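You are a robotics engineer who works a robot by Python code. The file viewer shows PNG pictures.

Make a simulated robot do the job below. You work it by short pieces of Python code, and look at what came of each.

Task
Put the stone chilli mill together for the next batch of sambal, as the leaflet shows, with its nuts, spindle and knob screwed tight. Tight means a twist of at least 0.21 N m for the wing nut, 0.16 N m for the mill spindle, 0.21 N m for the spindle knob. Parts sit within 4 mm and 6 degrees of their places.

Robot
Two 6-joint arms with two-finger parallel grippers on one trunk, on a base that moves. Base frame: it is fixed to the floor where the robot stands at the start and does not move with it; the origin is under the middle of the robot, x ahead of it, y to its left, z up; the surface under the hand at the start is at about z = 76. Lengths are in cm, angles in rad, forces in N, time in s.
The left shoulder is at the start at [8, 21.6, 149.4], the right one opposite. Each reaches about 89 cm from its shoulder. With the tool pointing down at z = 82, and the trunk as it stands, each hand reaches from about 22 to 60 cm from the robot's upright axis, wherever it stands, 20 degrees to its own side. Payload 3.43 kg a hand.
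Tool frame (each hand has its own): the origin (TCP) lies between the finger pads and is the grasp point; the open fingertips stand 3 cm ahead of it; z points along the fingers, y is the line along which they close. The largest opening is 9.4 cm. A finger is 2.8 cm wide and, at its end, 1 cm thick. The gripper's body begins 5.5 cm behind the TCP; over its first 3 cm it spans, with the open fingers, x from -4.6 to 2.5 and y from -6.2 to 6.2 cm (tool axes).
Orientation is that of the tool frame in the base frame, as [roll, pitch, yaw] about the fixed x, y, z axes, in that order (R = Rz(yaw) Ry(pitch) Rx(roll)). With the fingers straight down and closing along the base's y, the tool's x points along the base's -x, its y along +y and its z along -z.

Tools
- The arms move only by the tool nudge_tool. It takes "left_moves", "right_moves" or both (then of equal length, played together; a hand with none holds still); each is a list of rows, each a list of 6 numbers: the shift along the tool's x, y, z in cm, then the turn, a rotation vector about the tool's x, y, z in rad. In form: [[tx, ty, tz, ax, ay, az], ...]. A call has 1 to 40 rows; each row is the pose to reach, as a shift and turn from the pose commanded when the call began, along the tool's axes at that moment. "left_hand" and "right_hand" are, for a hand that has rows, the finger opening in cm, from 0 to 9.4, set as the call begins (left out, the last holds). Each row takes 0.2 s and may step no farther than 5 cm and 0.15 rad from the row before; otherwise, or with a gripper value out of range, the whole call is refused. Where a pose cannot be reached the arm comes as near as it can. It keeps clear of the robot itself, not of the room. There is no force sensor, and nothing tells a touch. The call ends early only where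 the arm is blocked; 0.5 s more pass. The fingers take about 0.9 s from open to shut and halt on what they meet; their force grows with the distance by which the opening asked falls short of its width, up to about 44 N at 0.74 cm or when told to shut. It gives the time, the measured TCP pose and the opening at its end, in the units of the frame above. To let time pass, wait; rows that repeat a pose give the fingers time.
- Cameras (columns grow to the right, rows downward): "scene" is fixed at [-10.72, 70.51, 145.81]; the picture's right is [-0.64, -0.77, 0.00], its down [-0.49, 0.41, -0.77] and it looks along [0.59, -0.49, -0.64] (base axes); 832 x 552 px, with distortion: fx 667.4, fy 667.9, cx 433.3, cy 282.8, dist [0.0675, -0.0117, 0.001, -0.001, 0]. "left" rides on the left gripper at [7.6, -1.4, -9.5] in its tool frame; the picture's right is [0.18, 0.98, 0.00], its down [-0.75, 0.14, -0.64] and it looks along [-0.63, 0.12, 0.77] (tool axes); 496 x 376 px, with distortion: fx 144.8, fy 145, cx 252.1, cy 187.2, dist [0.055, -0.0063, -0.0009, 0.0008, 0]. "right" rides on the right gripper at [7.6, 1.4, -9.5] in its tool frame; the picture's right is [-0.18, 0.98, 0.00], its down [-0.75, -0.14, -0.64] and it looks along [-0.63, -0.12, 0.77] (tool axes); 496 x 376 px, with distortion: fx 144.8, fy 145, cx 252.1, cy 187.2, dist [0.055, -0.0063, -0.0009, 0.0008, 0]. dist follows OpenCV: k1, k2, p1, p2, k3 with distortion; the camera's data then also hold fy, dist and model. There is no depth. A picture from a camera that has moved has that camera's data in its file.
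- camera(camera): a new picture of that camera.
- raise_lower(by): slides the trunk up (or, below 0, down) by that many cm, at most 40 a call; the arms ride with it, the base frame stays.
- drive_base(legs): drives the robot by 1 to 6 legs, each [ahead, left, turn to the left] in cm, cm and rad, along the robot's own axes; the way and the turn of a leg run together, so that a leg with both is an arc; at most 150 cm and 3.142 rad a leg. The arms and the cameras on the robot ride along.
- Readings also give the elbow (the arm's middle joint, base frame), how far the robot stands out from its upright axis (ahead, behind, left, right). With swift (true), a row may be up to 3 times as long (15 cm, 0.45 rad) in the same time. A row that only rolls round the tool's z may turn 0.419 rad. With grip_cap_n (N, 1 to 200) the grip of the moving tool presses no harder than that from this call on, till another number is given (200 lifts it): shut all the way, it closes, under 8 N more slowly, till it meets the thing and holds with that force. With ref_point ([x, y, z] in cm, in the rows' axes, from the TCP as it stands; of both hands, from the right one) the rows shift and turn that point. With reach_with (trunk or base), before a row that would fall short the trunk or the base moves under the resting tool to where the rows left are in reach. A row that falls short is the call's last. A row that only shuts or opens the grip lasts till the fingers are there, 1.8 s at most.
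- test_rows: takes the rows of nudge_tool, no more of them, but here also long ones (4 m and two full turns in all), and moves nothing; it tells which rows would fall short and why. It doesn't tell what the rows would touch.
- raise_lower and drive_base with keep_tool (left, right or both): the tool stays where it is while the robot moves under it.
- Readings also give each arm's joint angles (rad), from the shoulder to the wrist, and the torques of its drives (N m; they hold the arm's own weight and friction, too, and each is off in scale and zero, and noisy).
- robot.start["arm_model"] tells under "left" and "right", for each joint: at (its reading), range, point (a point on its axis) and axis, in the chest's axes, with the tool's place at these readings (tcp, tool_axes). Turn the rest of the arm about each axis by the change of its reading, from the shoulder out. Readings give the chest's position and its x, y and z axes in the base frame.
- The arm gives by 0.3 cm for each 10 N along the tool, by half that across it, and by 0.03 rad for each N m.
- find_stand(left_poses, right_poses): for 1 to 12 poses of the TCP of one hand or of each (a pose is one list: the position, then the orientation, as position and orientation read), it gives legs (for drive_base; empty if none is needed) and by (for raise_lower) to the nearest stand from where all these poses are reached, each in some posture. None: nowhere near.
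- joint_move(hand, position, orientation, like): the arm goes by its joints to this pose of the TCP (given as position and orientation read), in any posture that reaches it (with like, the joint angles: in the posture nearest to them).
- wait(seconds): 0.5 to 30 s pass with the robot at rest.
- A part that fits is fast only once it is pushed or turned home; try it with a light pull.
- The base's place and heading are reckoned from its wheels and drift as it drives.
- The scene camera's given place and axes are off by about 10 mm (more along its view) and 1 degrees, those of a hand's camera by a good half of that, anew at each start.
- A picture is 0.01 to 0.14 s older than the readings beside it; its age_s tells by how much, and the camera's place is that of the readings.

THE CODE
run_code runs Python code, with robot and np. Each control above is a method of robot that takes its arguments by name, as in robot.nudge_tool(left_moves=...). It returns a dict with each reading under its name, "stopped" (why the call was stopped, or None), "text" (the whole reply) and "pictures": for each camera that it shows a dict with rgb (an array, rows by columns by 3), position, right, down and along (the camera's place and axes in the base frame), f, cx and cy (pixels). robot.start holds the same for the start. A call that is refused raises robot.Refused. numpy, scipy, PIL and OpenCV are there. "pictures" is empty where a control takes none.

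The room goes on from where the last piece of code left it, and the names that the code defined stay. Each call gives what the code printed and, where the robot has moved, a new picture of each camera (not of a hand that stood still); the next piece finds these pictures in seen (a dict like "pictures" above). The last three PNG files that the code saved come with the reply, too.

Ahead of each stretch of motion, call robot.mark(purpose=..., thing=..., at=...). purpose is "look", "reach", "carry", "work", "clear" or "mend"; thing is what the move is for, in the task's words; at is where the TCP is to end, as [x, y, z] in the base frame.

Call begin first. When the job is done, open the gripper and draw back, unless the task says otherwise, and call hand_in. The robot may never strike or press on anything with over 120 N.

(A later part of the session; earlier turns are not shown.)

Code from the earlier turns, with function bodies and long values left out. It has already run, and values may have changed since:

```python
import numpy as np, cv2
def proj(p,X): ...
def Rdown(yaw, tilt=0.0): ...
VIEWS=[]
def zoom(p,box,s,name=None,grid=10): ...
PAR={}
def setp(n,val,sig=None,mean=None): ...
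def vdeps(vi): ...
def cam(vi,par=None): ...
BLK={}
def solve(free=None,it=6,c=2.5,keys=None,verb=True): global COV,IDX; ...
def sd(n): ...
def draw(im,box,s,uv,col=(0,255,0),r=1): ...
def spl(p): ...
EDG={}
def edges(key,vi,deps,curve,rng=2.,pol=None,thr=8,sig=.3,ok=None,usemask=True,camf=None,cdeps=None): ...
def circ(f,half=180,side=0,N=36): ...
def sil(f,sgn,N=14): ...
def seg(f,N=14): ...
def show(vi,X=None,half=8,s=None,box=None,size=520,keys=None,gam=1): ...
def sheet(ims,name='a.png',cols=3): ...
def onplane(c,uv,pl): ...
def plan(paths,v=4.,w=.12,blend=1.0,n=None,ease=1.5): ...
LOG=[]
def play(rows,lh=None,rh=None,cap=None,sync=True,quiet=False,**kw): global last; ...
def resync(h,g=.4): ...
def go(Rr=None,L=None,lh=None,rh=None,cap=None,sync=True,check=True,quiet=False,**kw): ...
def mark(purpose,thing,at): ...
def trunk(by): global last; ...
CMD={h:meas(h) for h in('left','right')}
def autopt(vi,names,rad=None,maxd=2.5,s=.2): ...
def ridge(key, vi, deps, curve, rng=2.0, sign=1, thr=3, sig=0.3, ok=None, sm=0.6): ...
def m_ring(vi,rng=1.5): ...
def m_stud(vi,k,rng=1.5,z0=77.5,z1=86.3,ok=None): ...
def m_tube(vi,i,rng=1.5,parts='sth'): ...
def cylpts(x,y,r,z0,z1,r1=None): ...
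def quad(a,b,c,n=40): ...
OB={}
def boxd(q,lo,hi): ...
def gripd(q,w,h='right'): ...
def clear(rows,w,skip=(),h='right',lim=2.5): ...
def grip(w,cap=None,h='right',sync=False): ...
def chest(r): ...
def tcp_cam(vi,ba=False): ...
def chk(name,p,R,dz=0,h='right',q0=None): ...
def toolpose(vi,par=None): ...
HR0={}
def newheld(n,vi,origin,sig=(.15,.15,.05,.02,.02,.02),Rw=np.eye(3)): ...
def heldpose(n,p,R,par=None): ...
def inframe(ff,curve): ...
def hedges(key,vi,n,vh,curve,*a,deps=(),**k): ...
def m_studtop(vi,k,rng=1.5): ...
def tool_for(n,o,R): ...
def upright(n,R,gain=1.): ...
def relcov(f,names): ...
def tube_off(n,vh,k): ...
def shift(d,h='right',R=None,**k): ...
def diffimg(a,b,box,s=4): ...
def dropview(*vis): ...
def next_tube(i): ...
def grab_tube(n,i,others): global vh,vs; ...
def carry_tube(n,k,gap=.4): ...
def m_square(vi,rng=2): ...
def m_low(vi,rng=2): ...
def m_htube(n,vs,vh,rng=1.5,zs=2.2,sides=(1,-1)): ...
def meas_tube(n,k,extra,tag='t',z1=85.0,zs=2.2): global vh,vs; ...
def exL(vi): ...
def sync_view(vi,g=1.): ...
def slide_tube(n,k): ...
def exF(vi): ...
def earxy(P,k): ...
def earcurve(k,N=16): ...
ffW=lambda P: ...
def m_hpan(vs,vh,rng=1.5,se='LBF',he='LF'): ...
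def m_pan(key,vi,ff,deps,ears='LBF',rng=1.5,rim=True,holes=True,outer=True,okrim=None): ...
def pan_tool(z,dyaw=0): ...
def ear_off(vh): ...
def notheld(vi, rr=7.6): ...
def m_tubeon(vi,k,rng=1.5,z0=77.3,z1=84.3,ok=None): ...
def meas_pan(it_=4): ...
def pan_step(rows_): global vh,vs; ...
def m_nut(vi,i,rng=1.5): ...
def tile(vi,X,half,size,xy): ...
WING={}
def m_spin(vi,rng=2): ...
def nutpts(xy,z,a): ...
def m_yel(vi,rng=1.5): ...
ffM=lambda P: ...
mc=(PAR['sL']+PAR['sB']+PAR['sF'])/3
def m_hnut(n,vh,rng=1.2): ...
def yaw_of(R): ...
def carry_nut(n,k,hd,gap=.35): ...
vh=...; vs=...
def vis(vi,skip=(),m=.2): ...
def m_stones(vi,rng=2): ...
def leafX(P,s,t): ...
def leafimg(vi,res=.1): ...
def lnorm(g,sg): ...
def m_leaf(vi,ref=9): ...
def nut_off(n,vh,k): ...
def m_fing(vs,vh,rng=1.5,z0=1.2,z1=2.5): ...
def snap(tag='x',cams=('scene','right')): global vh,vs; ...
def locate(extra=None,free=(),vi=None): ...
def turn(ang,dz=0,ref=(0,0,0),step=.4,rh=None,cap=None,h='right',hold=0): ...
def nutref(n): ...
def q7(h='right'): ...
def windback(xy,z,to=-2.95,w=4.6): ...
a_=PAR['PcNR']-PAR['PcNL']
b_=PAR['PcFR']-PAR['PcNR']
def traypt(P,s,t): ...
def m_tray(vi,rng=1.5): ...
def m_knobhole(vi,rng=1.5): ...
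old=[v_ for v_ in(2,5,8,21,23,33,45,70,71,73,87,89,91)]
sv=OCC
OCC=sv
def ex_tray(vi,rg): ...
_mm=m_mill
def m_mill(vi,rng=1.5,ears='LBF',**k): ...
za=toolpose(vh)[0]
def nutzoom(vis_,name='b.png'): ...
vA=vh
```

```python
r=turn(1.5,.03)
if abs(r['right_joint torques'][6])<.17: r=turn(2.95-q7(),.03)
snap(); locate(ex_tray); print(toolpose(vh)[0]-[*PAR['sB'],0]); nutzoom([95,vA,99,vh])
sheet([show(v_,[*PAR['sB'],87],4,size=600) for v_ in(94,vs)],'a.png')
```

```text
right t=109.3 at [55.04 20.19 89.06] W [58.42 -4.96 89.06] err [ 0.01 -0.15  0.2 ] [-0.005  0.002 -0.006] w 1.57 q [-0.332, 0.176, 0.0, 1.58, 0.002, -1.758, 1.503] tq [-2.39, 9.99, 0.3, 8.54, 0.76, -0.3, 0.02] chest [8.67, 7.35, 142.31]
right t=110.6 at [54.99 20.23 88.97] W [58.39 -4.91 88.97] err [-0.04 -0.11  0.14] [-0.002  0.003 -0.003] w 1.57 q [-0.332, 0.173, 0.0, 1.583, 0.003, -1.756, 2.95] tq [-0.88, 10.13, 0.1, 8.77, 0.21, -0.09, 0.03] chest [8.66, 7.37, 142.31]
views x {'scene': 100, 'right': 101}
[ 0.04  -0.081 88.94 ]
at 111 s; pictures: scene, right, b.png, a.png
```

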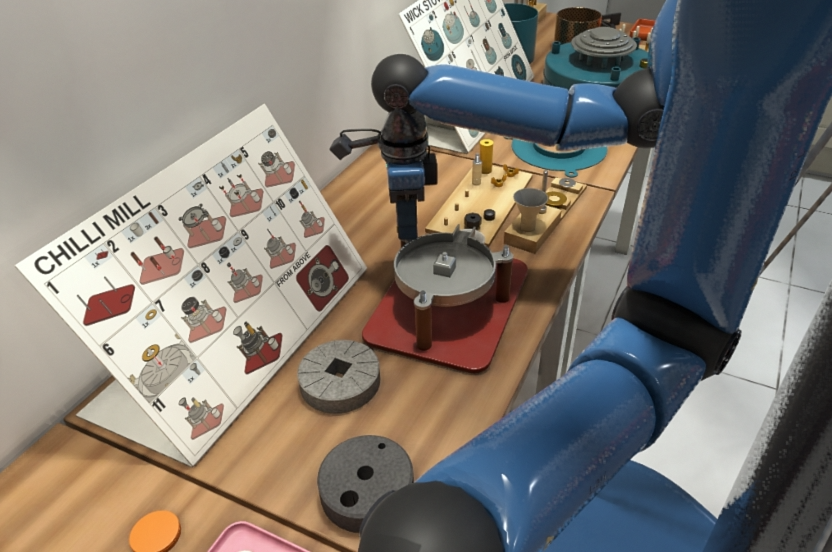

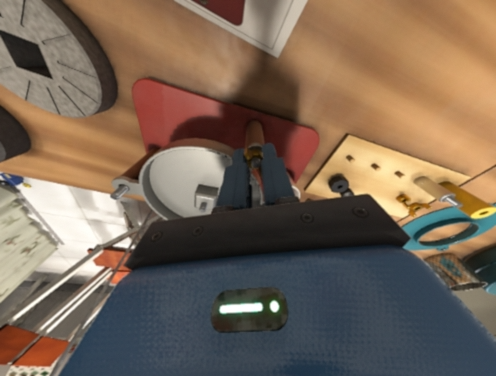

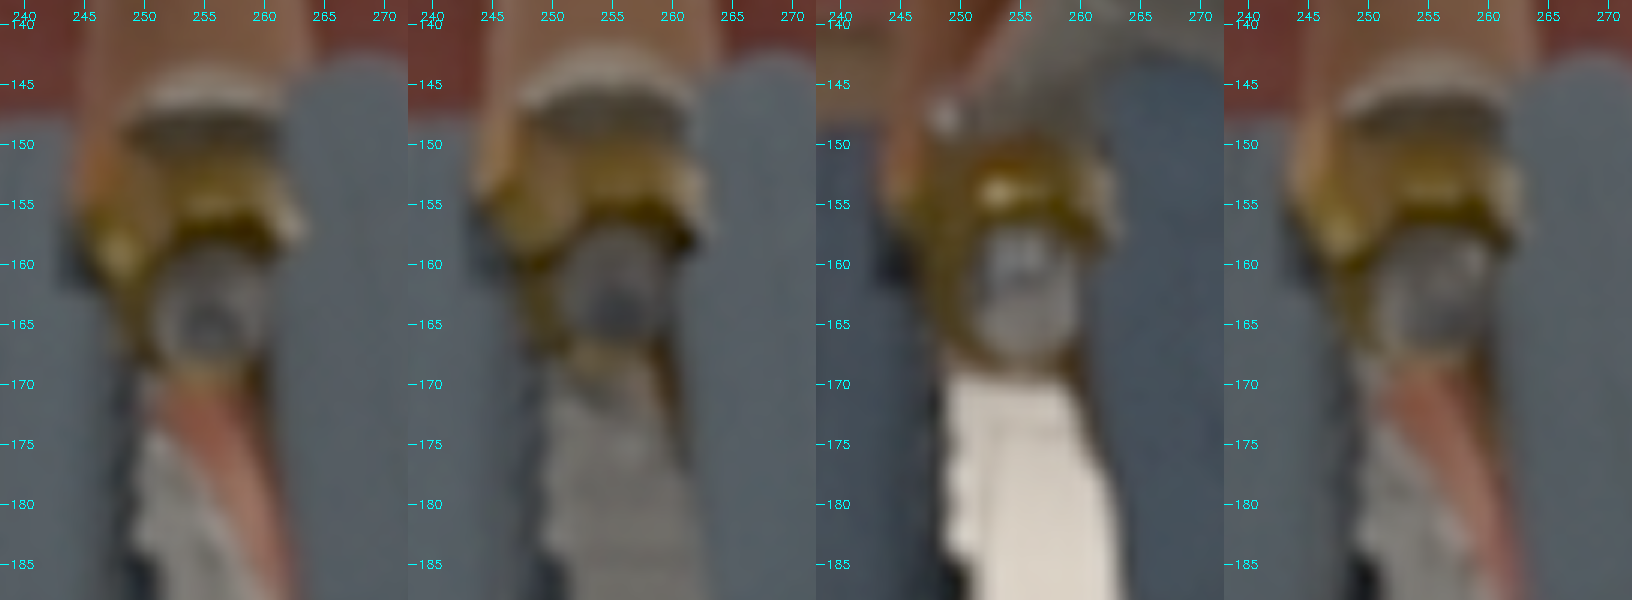

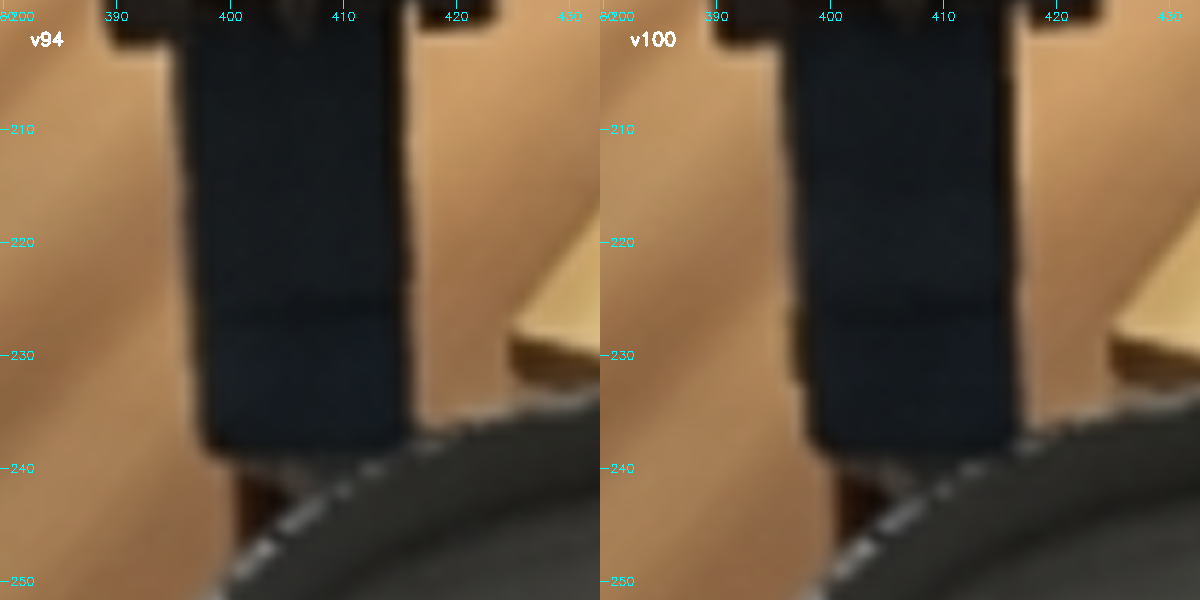

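```python
r=windback(PAR['sB']+[0,.05],88.75)
snap(); vO=vh; vOs=vs
grip(0,cap=14)
snap(); vA=vh; locate(ex_tray); print(toolpose(vh)[0]-[*PAR['sB'],0])
def turn_until(total,first,step,lim=.16,pitch=.125,ref=(0,0,0)):
    done=0
    while done<total-1e-3:
        a=min(first if done==0 else step,total-done); r=turn(a,pitch*a/2/np.pi,ref); done+=a
        if r['stopped'] or abs(r['right_joint torques'][6])>lim: break
    print('turned',done); return done
a=turn_until(2.95-q7(),1.2,1.2)
snap(); locate(ex_tray); print(toolpose(vh)[0]-[*PAR['sB'],0]); nutzoom([91,vO,vA,vh])
```

```text
right t=112.1 at [55.   20.27 88.98] W [58.41 -4.87 88.98] err [-0.03 -0.07  0.15] [-0.002  0.003 -0.003] w 4.67 q [-0.333, 0.175, 0.0, 1.581, 0.003, -1.758, 2.953] tq [-0.79, 9.28, 0.15, 7.66, 0.05, -0.08, -0.04] chest [8.63, 7.39, 142.31]
right t=115.7 at [54.82 20.29 88.89] W [58.26 -4.78 88.89] err [-0.21 -0.07  0.14] [ 0.    -0.002 -0.   ] w 4.67 q [-0.335, 0.169, 0.0, 1.581, 0.003, -1.747, -2.955] tq [-0.32, 8.83, 0.1, 8.63, 0.12, -0.08, -0.02] chest [8.63, 7.38, 142.31]
views x {'scene': 102, 'right': 103}
right t=118.6 at [54.86 20.25 88.91] W [58.28 -4.83 88.91] err [-0.17 -0.11  0.16] [-0.003 -0.002  0.002] w 1.53 q [-0.335, 0.171, 0.0, 1.58, -0.002, -1.749, -2.955] tq [-2.43, 8.92, 0.29, 8.37, 0.83, 0.02, 0.03] chest [8.66, 7.33, 142.31]
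views x {'scene': 104, 'right': 105}
[-0.006 -0.068 88.798]
right t=119.6 at [54.86 20.34 88.89] W [58.32 -4.75 88.89] err [-0.17 -0.02  0.16] [-0.004 -0.005 -0.004] w 1.53 q [-0.339, 0.173, 0.0, 1.578, -0.003, -1.749, -1.749] tq [-1.99, 8.79, 0.22, 7.54, 0.42, -0.31, -0.02] chest [8.68, 7.35, 142.31]
right t=120.6 at [54.99 20.39 88.83] W [58.46 -4.76 88.83] err [-0.04  0.03  0.13] [-0.004 -0.008 -0.001] w 1.54 q [-0.339, 0.171, 0.0, 1.581, -0.005, -1.744, -0.553] tq [-1.72, 8.56, 0.16, 8.49, 0.69, -0.84, 0.33] chest [8.76, 7.3, 142.46]
turned 2.4
views x {'scene': 106, 'right': 107}
[-0.007  0.037 88.775]
at 121 s; pictures: scene, right, b.png
```

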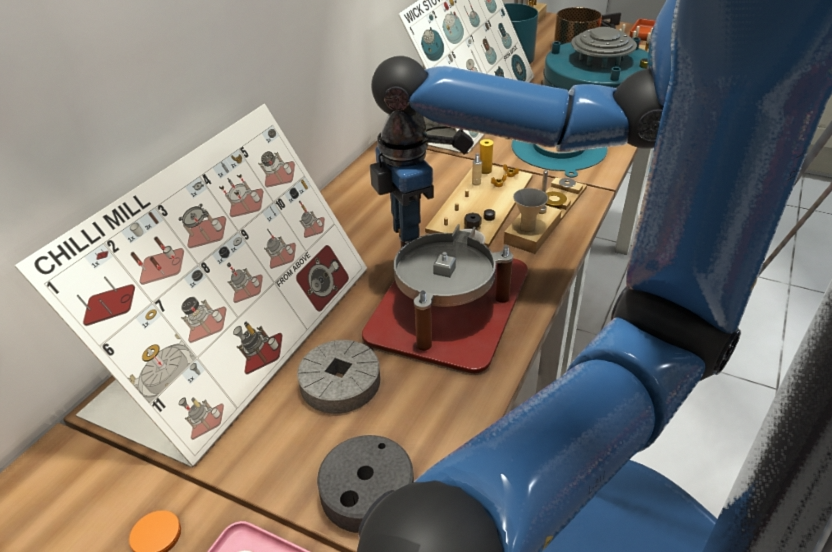

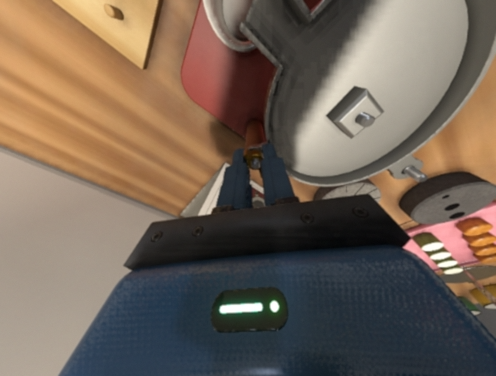

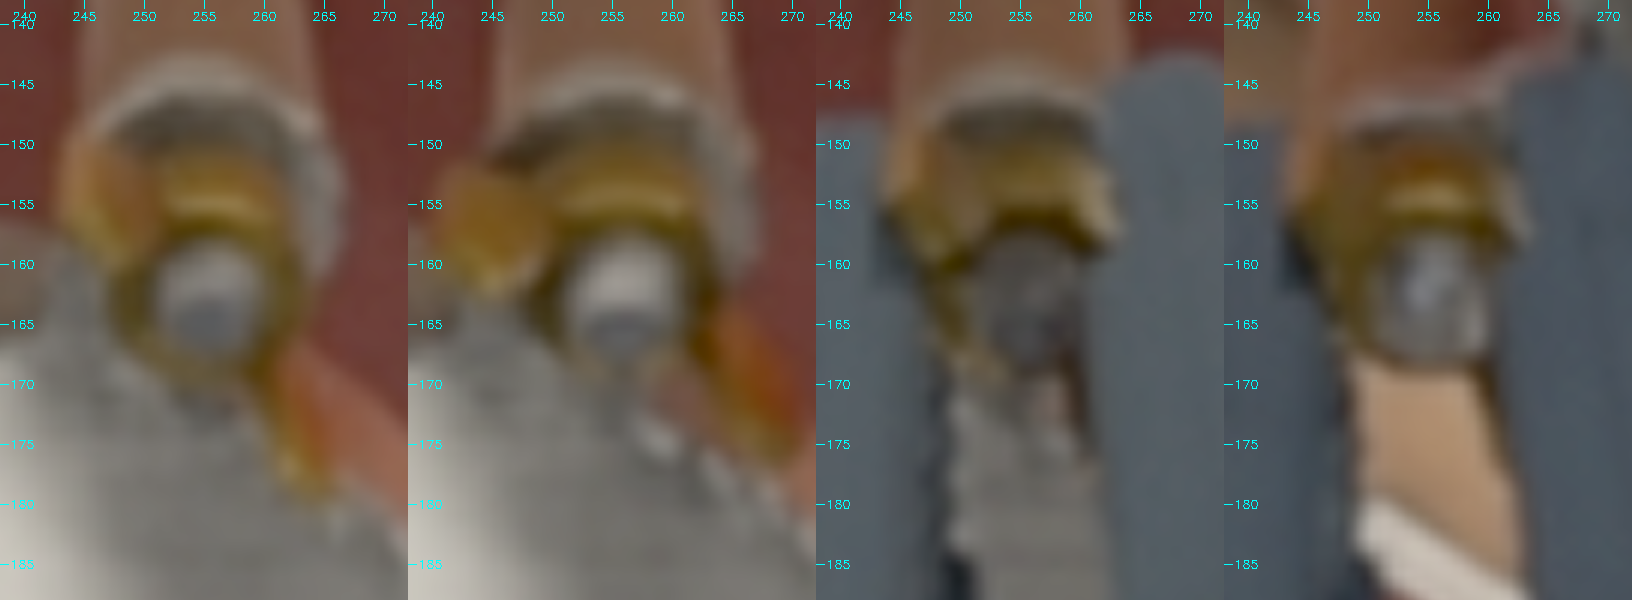

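```python
r=turn(.1)
print('free j7 so far',np.mean([l[2]['right_joint torques'][6] for l in LOG[:-2] if l[0]=='right']),np.std([l[2]['right_joint torques'][6] for l in LOG[:-2] if l[0]=='right']))
snap(); nutzoom([107,vh])
```

```text
right t=121.3 at [55.   20.39 88.83] W [58.46 -4.76 88.83] err [-0.03  0.03  0.13] [-0.004 -0.005 -0.005] w 1.55 q [-0.339, 0.175, 0.0, 1.576, -0.003, -1.745, -0.449] tq [-1.77, 8.08, 0.16, 7.64, 0.86, -0.87, 0.36] chest [8.73, 7.26, 142.26]
free j7 so far -0.00796875 0.0519067579746366
views x {'scene': 108, 'right': 109}
at 121 s; pictures: scene, right, b.png
```

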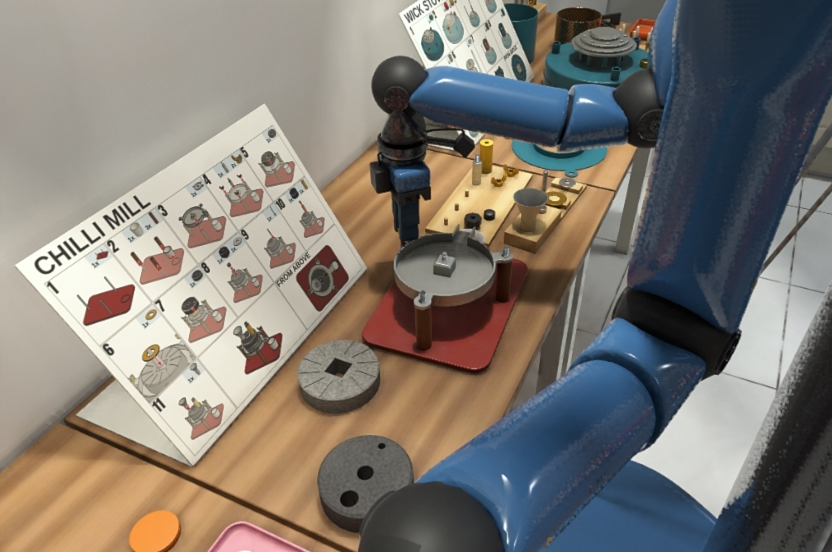

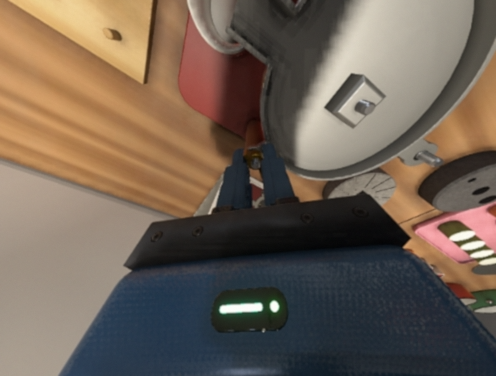

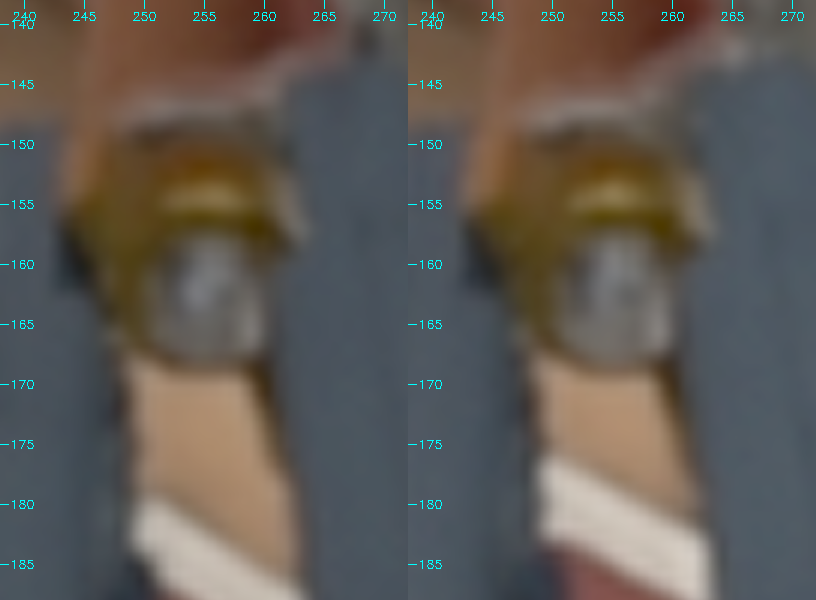

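```python
def to_nut(i,hd):
    p0,R0=CMD['right']; y0=yaw_of(R0); y0=hd+((y0-hd+np.pi)%(2*np.pi)-np.pi)
    mark('clear','wing nut',p0+[0,0,3.5]); grip(3.4)
    g=np.r_[PAR['N'+i],80.08]; Rn=Rdown(hd,0); f=lambda t:Rdown(y0+(hd-y0)*t,0)
    path=[(p0+[0,0,3.6],R0),(np.r_[(.2*p0+.8*g)[:2],92],f(.8)),(g+[0,0,7],Rn),(g+[0,0,3],Rn),(g,Rn)]; vv=[2.5,4.5,4,3,1.5]
    clear(plan({'right':path},v=vv,w=.14)['right'],3.4,lim=1.2)
    mark('reach','wing nut',g)
    return go(path,v=vv,w=.14,sync=False),g
def ex_nuts(ids):
    def f(vi,rg):
        ex_tray(vi,rg)
        for i in ids: m_nut(vi,i,rg)
    return f
WB=yaw_of(CMD['right'][1])+np.radians(26)
OB['nut1']=nutpts(PAR['sB'],85.3,WB); OCC['nutB']=(*PAR['sB'],1.5,85.3,87.3)
CMD['right']=(CMD['right'][0]+[0,-.03,.05],CMD['right'][1])
r,g=to_nut('2',WING['2'])
if r:
    snap(); locate(ex_nuts('23')); p,R=toolpose(vh); print(p-g,(np.r_[PAR['N2'],76.75]-p)@R)
    sheet([show(vh,box=(205,110,310,215),size=600,gam=.6),show(vs,[*PAR['sB'],87],4,size=600)],'a.png')
```

```text
right t=122.0 at [54.74 20.36 88.67] W [58.22 -4.68 88.67] err [-0.29  0.03 -0.08] [ 0.003  0.002 -0.006] w 3.47 q [-0.335, 0.173, 0.0, 1.578, 0.005, -1.745, -0.449] tq [-0.26, 9.14, 0.23, 7.73, 0.14, -0.36, -0.09] chest [8.47, 7.3, 142.41]
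clearance {('nut1', 'tip'): (0.94, 0), ('nut2', 'tip'): (0.77, 13)}
right t=125.4 at [ 65.43 -10.42  80.13] W [ 54.9  -37.1   80.13] err [-0.33 -0.12  0.05] [ 0.001 -0.002 -0.003] w 3.47 q [0.471, 0.155, 0.0, 1.326, 0.002, -1.48, -1.34] tq [-0.71, 8.86, 0.19, 7.96, 0.02, -0.18, -0.02] chest [8.51, 7.29, 142.41]
views x {'scene': 110, 'right': 111}
[-0.253  0.028  0.029] [-0.033 -0.239  3.36 ]
at 125 s; pictures: scene, right, a.png
```

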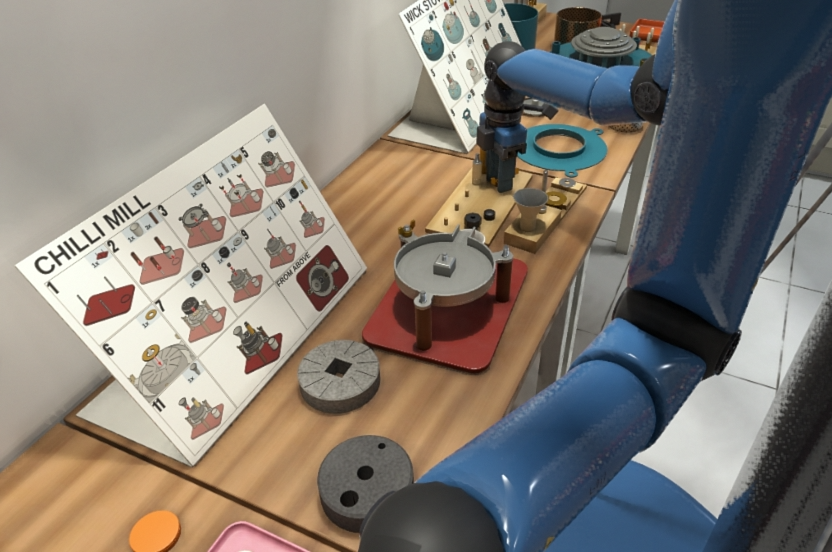

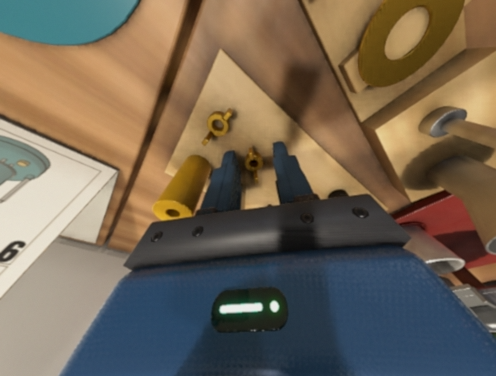

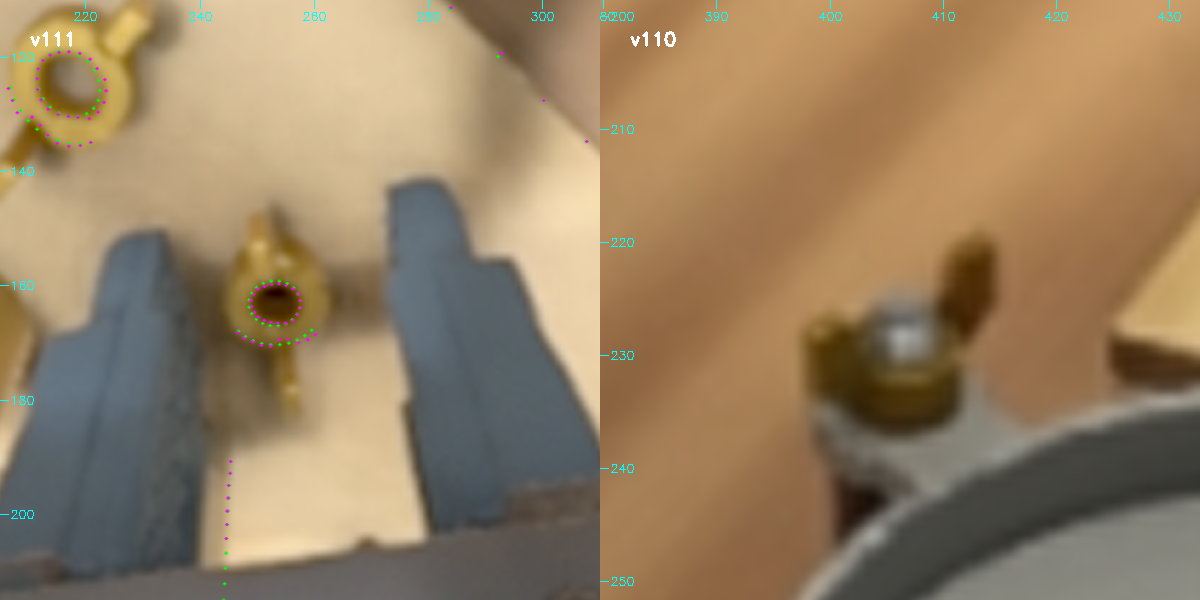

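```python
def grab_nut(n,i):
    p,R=toolpose(vh); q=(np.r_[PAR['N'+i],PAR['tube'][2]]-p)@R; sync_view(vh,.8)
    grip(0,cap=20); snap(); vdeps(vh)
    p,R=toolpose(vh); newheld(n,vh,p+R@[q[0],0,q[2]],(.05,.05,.04,.02,.02,.02))
    for it in range(2): m_hnut(n,vh); solve([n],verb=False)
    print('nut in tool',q,HR0[n]@PAR[n][:3]); OB.pop('nut'+i,None); return vh
vG=grab_nut('HN2','2')
r=carry_nut('HN2','F',np.radians(188),gap=.4)
if r:
    snap(); locate(ex_tray); d=nut_off('HN2',vh,'F')
    sheet([show(vh,box=(60,0,440,230),size=1100,gam=.7),show(vs,[*PAR['sF'],87],4,size=660)],'a.png'); nutzoom([73,vG,vh])
```

```text
sync [-0.25  0.03  0.03] [ 0.001 -0.004  0.   ]
right t=127.0 at [ 65.44 -10.46  80.12] W [ 54.89 -37.14  80.12] err [-0.12 -0.18  0.02] [-0.002  0.001 -0.003] w 1.6 q [0.471, 0.155, 0.0, 1.326, 0.0, -1.48, -1.34] tq [-0.15, 8.38, 0.2, 7.97, 0.03, -0.2, -0.09] chest [8.52, 7.29, 142.41]
views x {'scene': 112, 'right': 113}
nut in tool [-0.033 -0.239  3.399] [-0.069 -0.009  3.387]
clearance {('spindle', 'finger'): (1.25, 0), ('spindle', 'tip'): (1.5, 1), ('studF', 'tip'): (0.85, 18)}
right t=131.2 at [41.67 12.63 90.88] W [43.1  -6.16 90.88] err [0.02 0.02 0.09] [-0.001  0.002 -0.005] w 1.6 q [-0.475, -0.22, 0.0, 2.07, 0.002, -1.85, -2.367] tq [-0.77, 4.08, 0.18, 8.04, 0.03, -0.19, 0.01] chest [8.5, 7.29, 142.41]
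views x {'scene': 114, 'right': 115}
nut bottom minus stud top [0.051 0.063 0.367] +- [0.011 0.012 0.016] v [ 0.001  0.001  0.    -0.074  0.082  0.012] tool-cmd [ 0.066  0.059 -0.033] [ 0.001  0.004 -0.004]
at 131 s; pictures: scene, right, b.png
```

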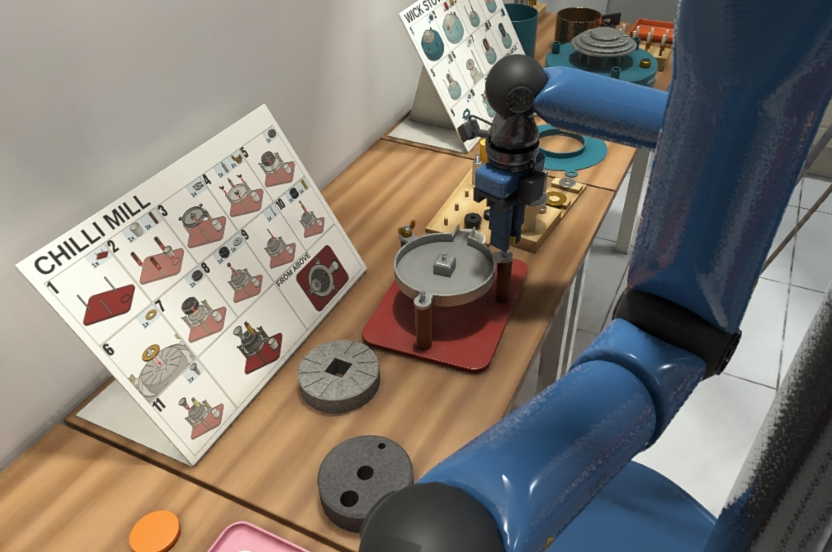

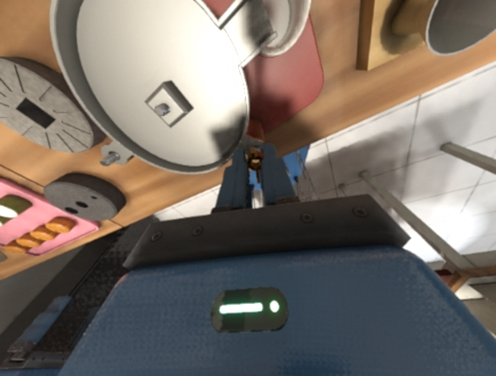

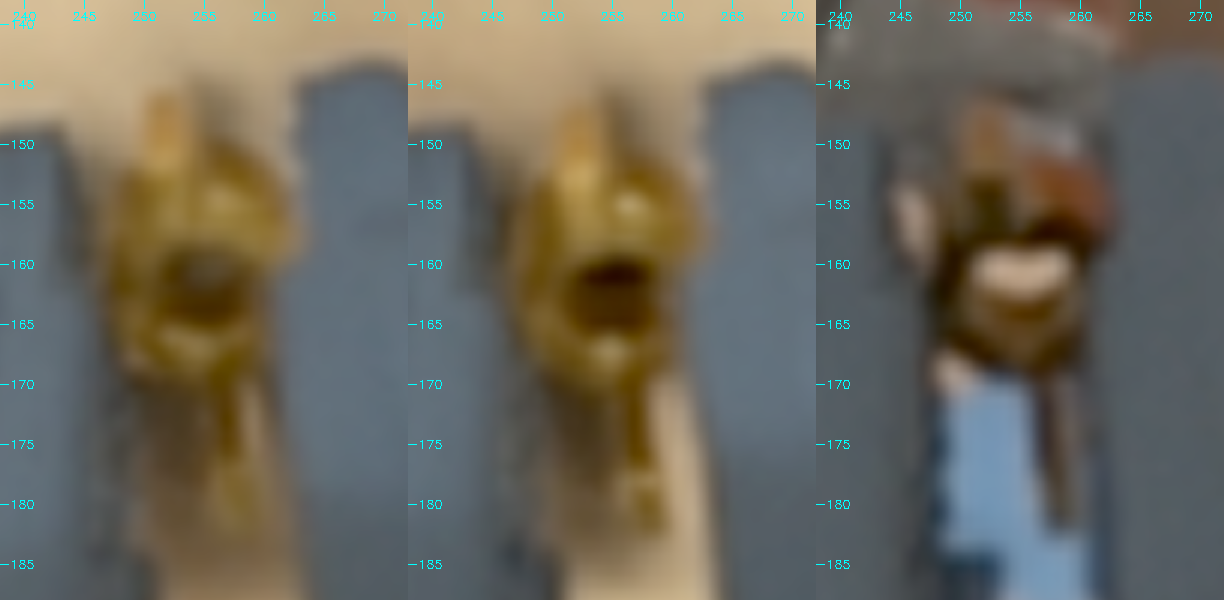

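```python
p0,R0=CMD['right']; c=np.array([-.04,-.06,0])
mark('work','wing nut',p0-[0,0,2])
r=play({'right':[(p0+c-[0,0,z],R0) for z in(.1,.35,.65)]},sync=False)
snap(); locate(ex_tray); d=nut_off('HN2',vh,'F'); nutzoom([115,vh])
```

```text
right t=132.3 at [41.64 12.61 90.33] W [43.07 -6.17 90.33] err [0.03 0.06 0.19] [ 0.001  0.004 -0.007] w 1.6 q [-0.469, -0.222, 0.0, 2.054, 0.003, -1.836, -2.37] tq [-0.57, 3.18, 0.16, 6.24, -0.39, -0.08, -0.05] chest [8.67, 7.28, 142.38]
views x {'scene': 116, 'right': 117}
nut bottom minus stud top [ 0.039  0.081 -0.087] +- [0.011 0.012 0.016] v [-0.001  0.    -0.001 -0.013  0.007 -0.058] tool-cmd [0.092 0.135 0.163] [ 0.002  0.004 -0.005]
at 132 s; pictures: scene, right, b.png
```

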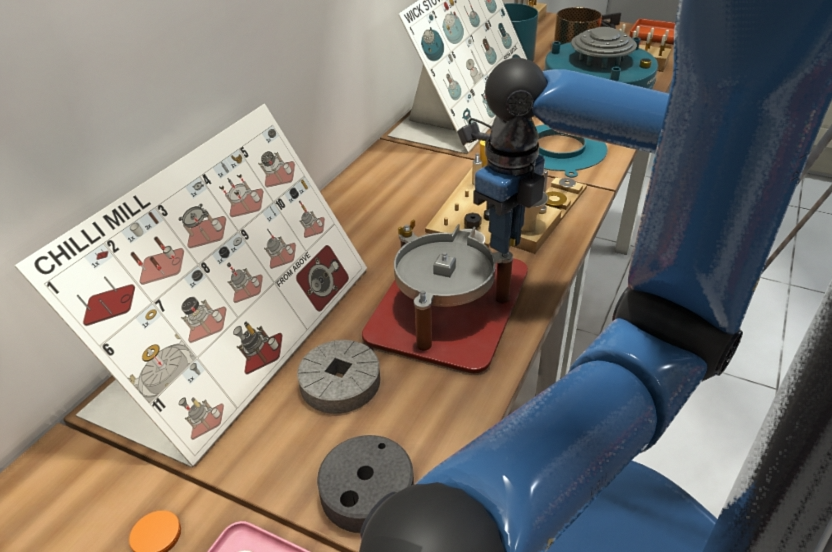

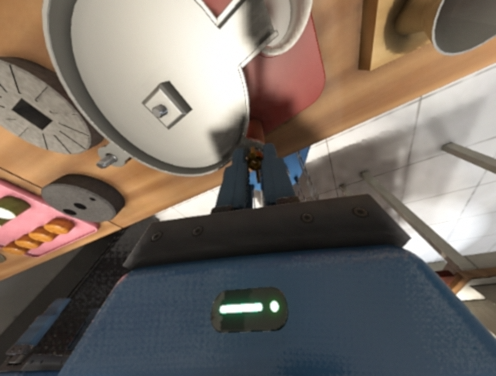

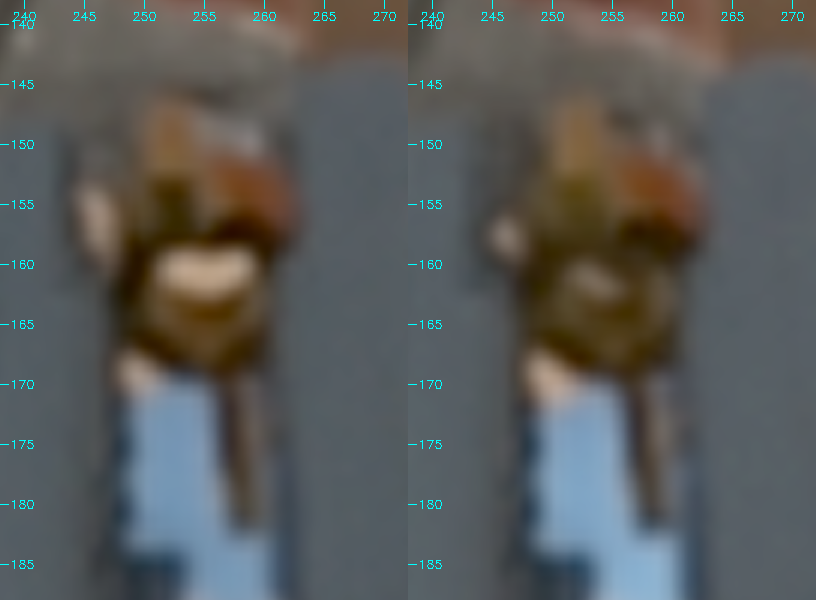

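```python
p0,R0=CMD['right']; c=np.array([-.045,-.085,0])
r=play({'right':[(p0+c*.6+[0,0,.18],R0),(p0+c+[0,0,.15],R0),(p0+c-[0,0,.05],R0),(p0+c-[0,0,.25],R0)]},sync=False)
snap(); locate(ex_tray); d=nut_off('HN2',vh,'F'); nutzoom([117,vh])
```

```text
right t=133.5 at [41.8  12.45 90.06] W [43.15 -6.38 90.06] err [ 0.24 -0.02  0.17] [ 0.002  0.    -0.005] w 1.61 q [-0.468, -0.227, 0.0, 2.053, 0.002, -1.826, -2.372] tq [-0.83, 1.6, 0.18, 4.42, 0.24, -0.48, -0.04] chest [8.57, 7.31, 142.34]
views x {'scene': 118, 'right': 119}
nut bottom minus stud top [ 0.13  -0.04  -0.293] +- [0.011 0.012 0.016] v [ 0.    -0.    -0.001  0.049  0.024  0.119] tool-cmd [0.218 0.094 0.207] [ 0.003  0.001 -0.005]
at 134 s; pictures: scene, b.png
```

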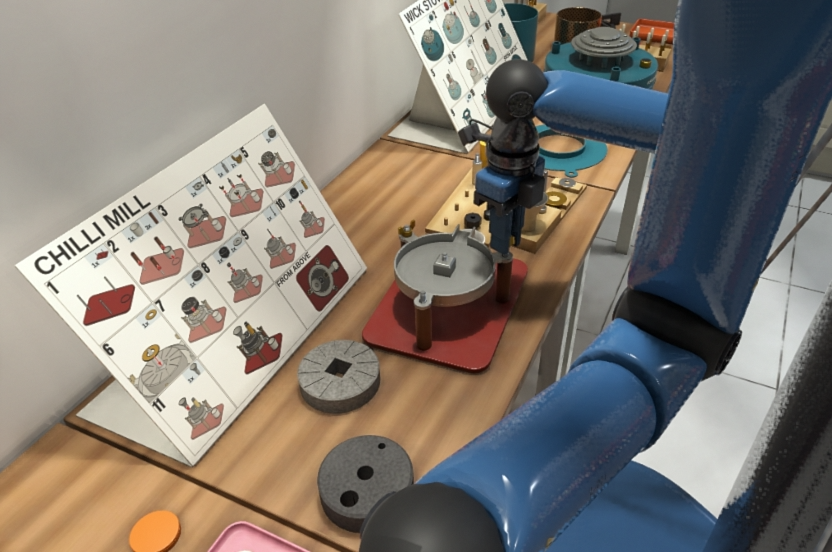

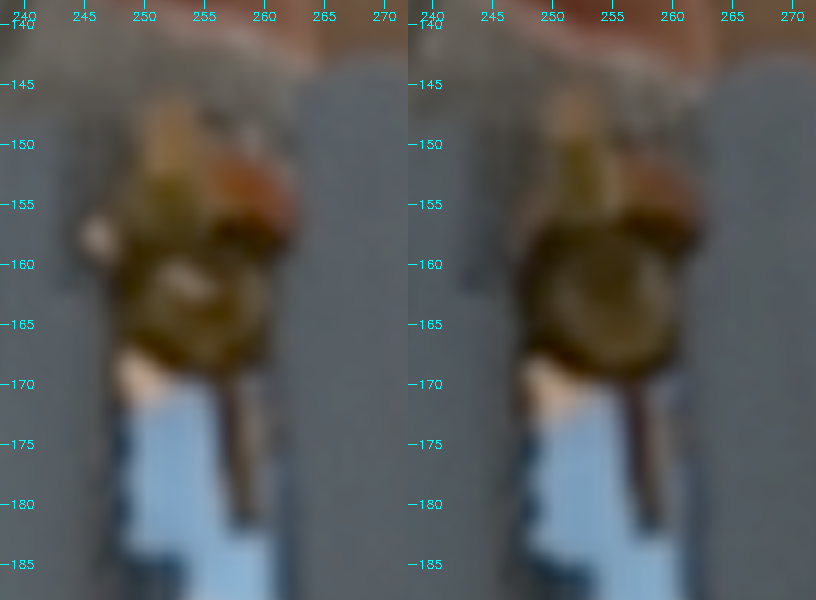

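```python
p0,R0=CMD['right']; c=np.array([-.16,.02,0])
mark('mend','wing nut',p0+[-.16,0,.6])
r=play({'right':[(p0+[0,0,.4],R0),(p0+c+[0,0,.62],R0)]},sync=False)
snap(); locate(ex_tray); d=nut_off('HN2',vh,'F'); nutzoom([115,119,vh])
sheet([show(vh,box=(60,0,440,230),size=1100,gam=.7),show(vs,[*PAR['sF'],87],4,size=660)],'a.png')
```

```text
right t=134.3 at [41.43 12.47 90.62] W [42.82 -6.21 90.62] err [ 0.03 -0.02  0.11] [ 0.     0.002 -0.005] w 1.6 q [-0.473, -0.229, 0.0, 2.068, 0.002, -1.84, -2.368] tq [-0.22, 3.48, 0.19, 8.11, 0.11, -0.33, -0.08] chest [8.57, 7.29, 142.33]
views x {'scene': 120, 'right': 121}
nut bottom minus stud top [-0.1   -0.138  0.025] +- [0.011 0.012 0.017] v [-0.001  0.    -0.001  0.023  0.068 -0.067] tool-cmd [ 0.154 -0.018 -0.095] [ 0.001  0.003 -0.004]
at 134 s; pictures: scene, right, b.png
```

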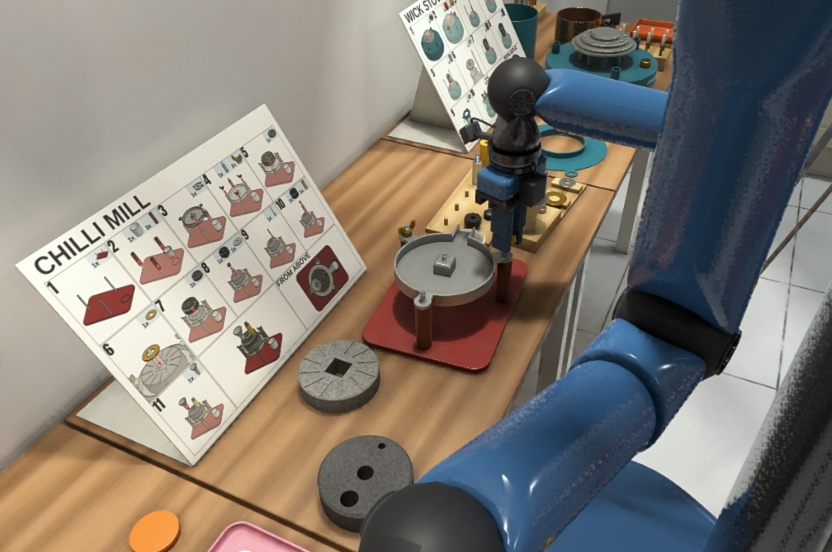

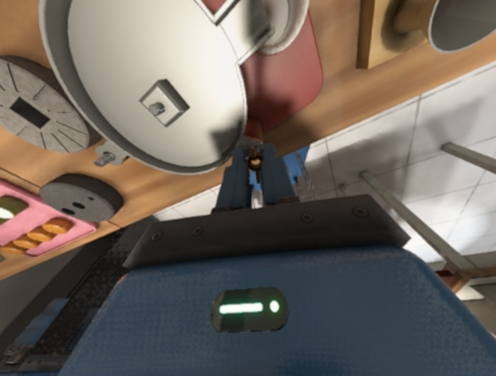

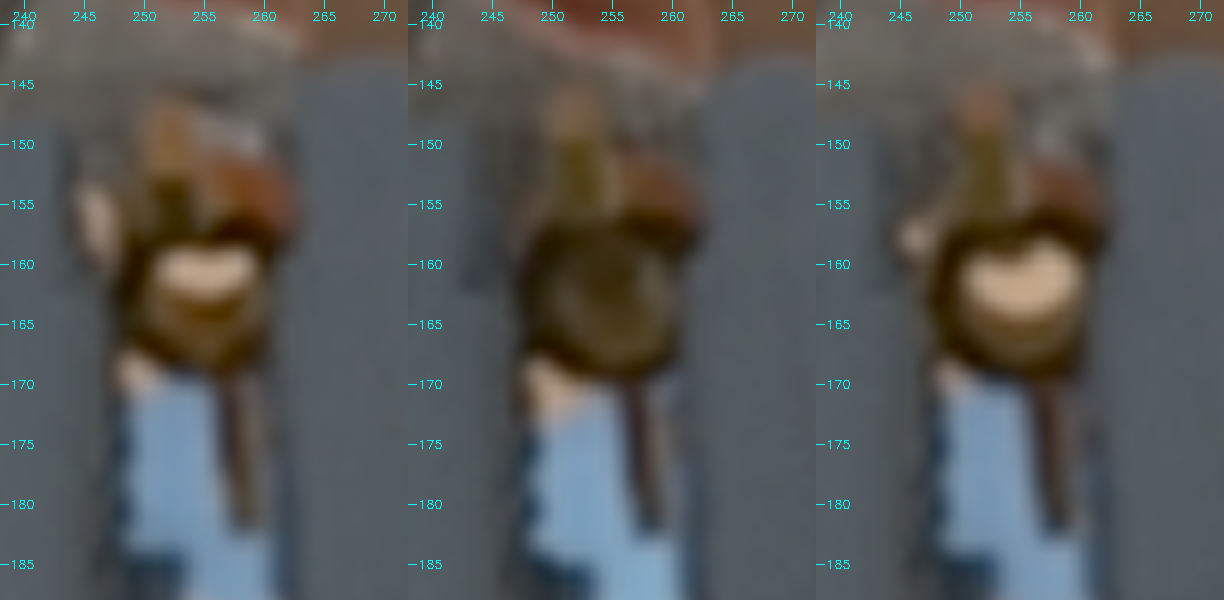

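```python
im=show(vs,[*PAR['sF'],87.5],3.5,size=700)
c=cam(vs); uv=proj(c,[*PAR['sF'],87.5]); k=np.abs(proj(c,np.array([*PAR['sF'],87.5])+3.5*c['R'][:,0])-uv).max(); box=(uv[0]-k,uv[1]-k,uv[0]+k,uv[1]+k)
im=show(vs,box=box,size=700,gam=.6); p,R=toolpose(vh)
pts=[p+R@[x,sg*y,z] for sg in(1,-1) for x in(-1.35,1.35) for y in(.8,1.8) for z in np.arange(1,3.1,.25)]
draw(im,box,700/(2*k),proj(c,pts),(0,255,255),1); draw(im,box,700/(2*k),proj(c,[[*PAR['sF'],z] for z in np.arange(85.3,87,.2)]),(255,0,0),2)
sheet([show(vh,box=(20,0,400,230),size=1000,gam=.7),im],'a.png')
```

```text
at 134 s; pictures: a.png
```

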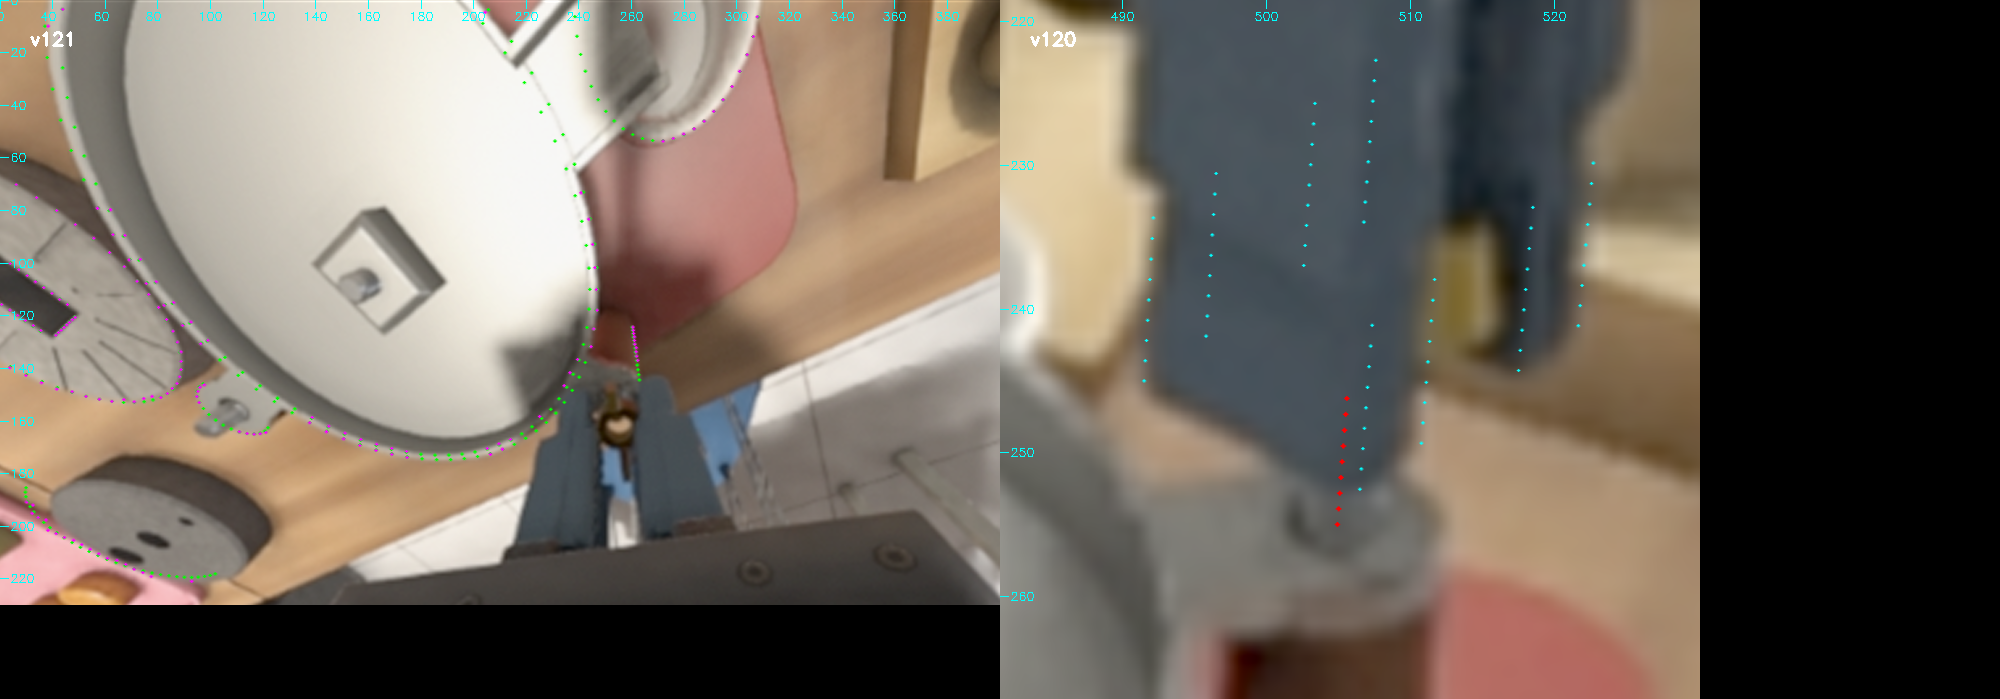

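```python
print('before',PAR['panM'])
for k in [k for k in BLK if k[0]=='e' and k[1].startswith('pm') and k[2]<110]: BLK.pop(k); EDG.pop(k[1:],None)
dropview(93,95,97,99,101,105,107)
def m_studtip(vi,k,rng=1.5):
    for sg in(1,-1): edges('tip%s%d'%(k,sg),vi,['s'+k,'stud'],sil(lambda P:(*P['s'+k],P['stud'][0],85.6,86.7),sg,8),rng,thr=5,ok=vis(vi,['stud'+k]))
for it in range(3):
    m_mill(110,1.3,ears='LF'); m_pan('pm',110,ffM,['panM'],'LF',1.3,rim=False,holes=False)
    for v_ in(115,117,119,121): m_mill(v_,1.5); m_stones(v_,1.5); m_square(v_,1.5)
    solve(['panM','v115','v117','v119','v121'],verb=False)
solve(it=3); print('after',PAR['panM'],sd('panM'),'studs centre',(PAR['sL']+PAR['sB']+PAR['sF'])/3,PAR['sF'])
for v_ in(115,117,119,121): nut_off('HN2',v_,'F')
sheet([show(110,[*mc,85],11.5,size=1100),show(110,[*PAR['sF'],86],2.5,size=800,keys=['x'])],'a.png')
```

```text
before [46.131 20.363 85.312  0.518]
rms 0.47 N 9700
after [46.132 20.402 85.289  0.521] [0.016 0.017 0.03  0.001] studs centre [46.081 20.353] [41.572 12.615]
nut bottom minus stud top [0.064 0.06  0.376] +- [0.035 0.03  0.049] v [ 0.001  0.     0.001 -0.076  0.085  0.016] tool-cmd [0.312 0.182 0.248] [ 0.001  0.004 -0.003]
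nut bottom minus stud top [ 0.056  0.067 -0.081] +- [0.035 0.03  0.049] v [-0.     0.    -0.    -0.007 -0.006 -0.059] tool-cmd [ 0.303  0.185 -0.208] [ 0.002  0.004 -0.004]
nut bottom minus stud top [ 0.144 -0.051 -0.285] +- [0.035 0.03  0.049] v [ 0.    -0.    -0.001  0.048  0.016  0.122] tool-cmd [ 0.38   0.063 -0.412] [ 0.003  0.    -0.004]
nut bottom minus stud top [-0.085 -0.147  0.034] +- [0.035 0.03  0.049] v [-0.001  0.    -0.     0.026  0.063 -0.064] tool-cmd [ 0.158 -0.027 -0.093] [ 0.001  0.003 -0.004]
at 134 s; pictures: none, as the robot has not moved
```

```python
p0,R0=CMD['right']; c=np.array([.27,.11,0])
r=play({'right':[(p0+c*.7,R0),(p0+c-[0,0,.1],R0),(p0+c-[0,0,.33],R0)]},sync=False)
snap(); locate(ex_tray); d=nut_off('HN2',vh,'F'); nutzoom([119,121,vh])
```

```text
right t=135.2 at [41.75 12.51 90.19] W [43.13 -6.31 90.19] err [ 0.08 -0.09  0.01] [-0.001  0.003 -0.007] w 1.6 q [-0.469, -0.222, 0.0, 2.049, 0.002, -1.831, -2.372] tq [-0.92, 3.64, 0.18, 8.5, 0.02, -0.18, -0.02] chest [8.58, 7.3, 142.33]
views x {'scene': 122, 'right': 123}
nut bottom minus stud top [ 0.172  0.021 -0.267] +- [0.011 0.011 0.017] v [-0.001 -0.001 -0.001  0.216  0.096 -0.143] tool-cmd [ 0.148  0.037 -0.064] [-0.     0.004 -0.004]
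at 135 s; pictures: scene, right, b.png
```

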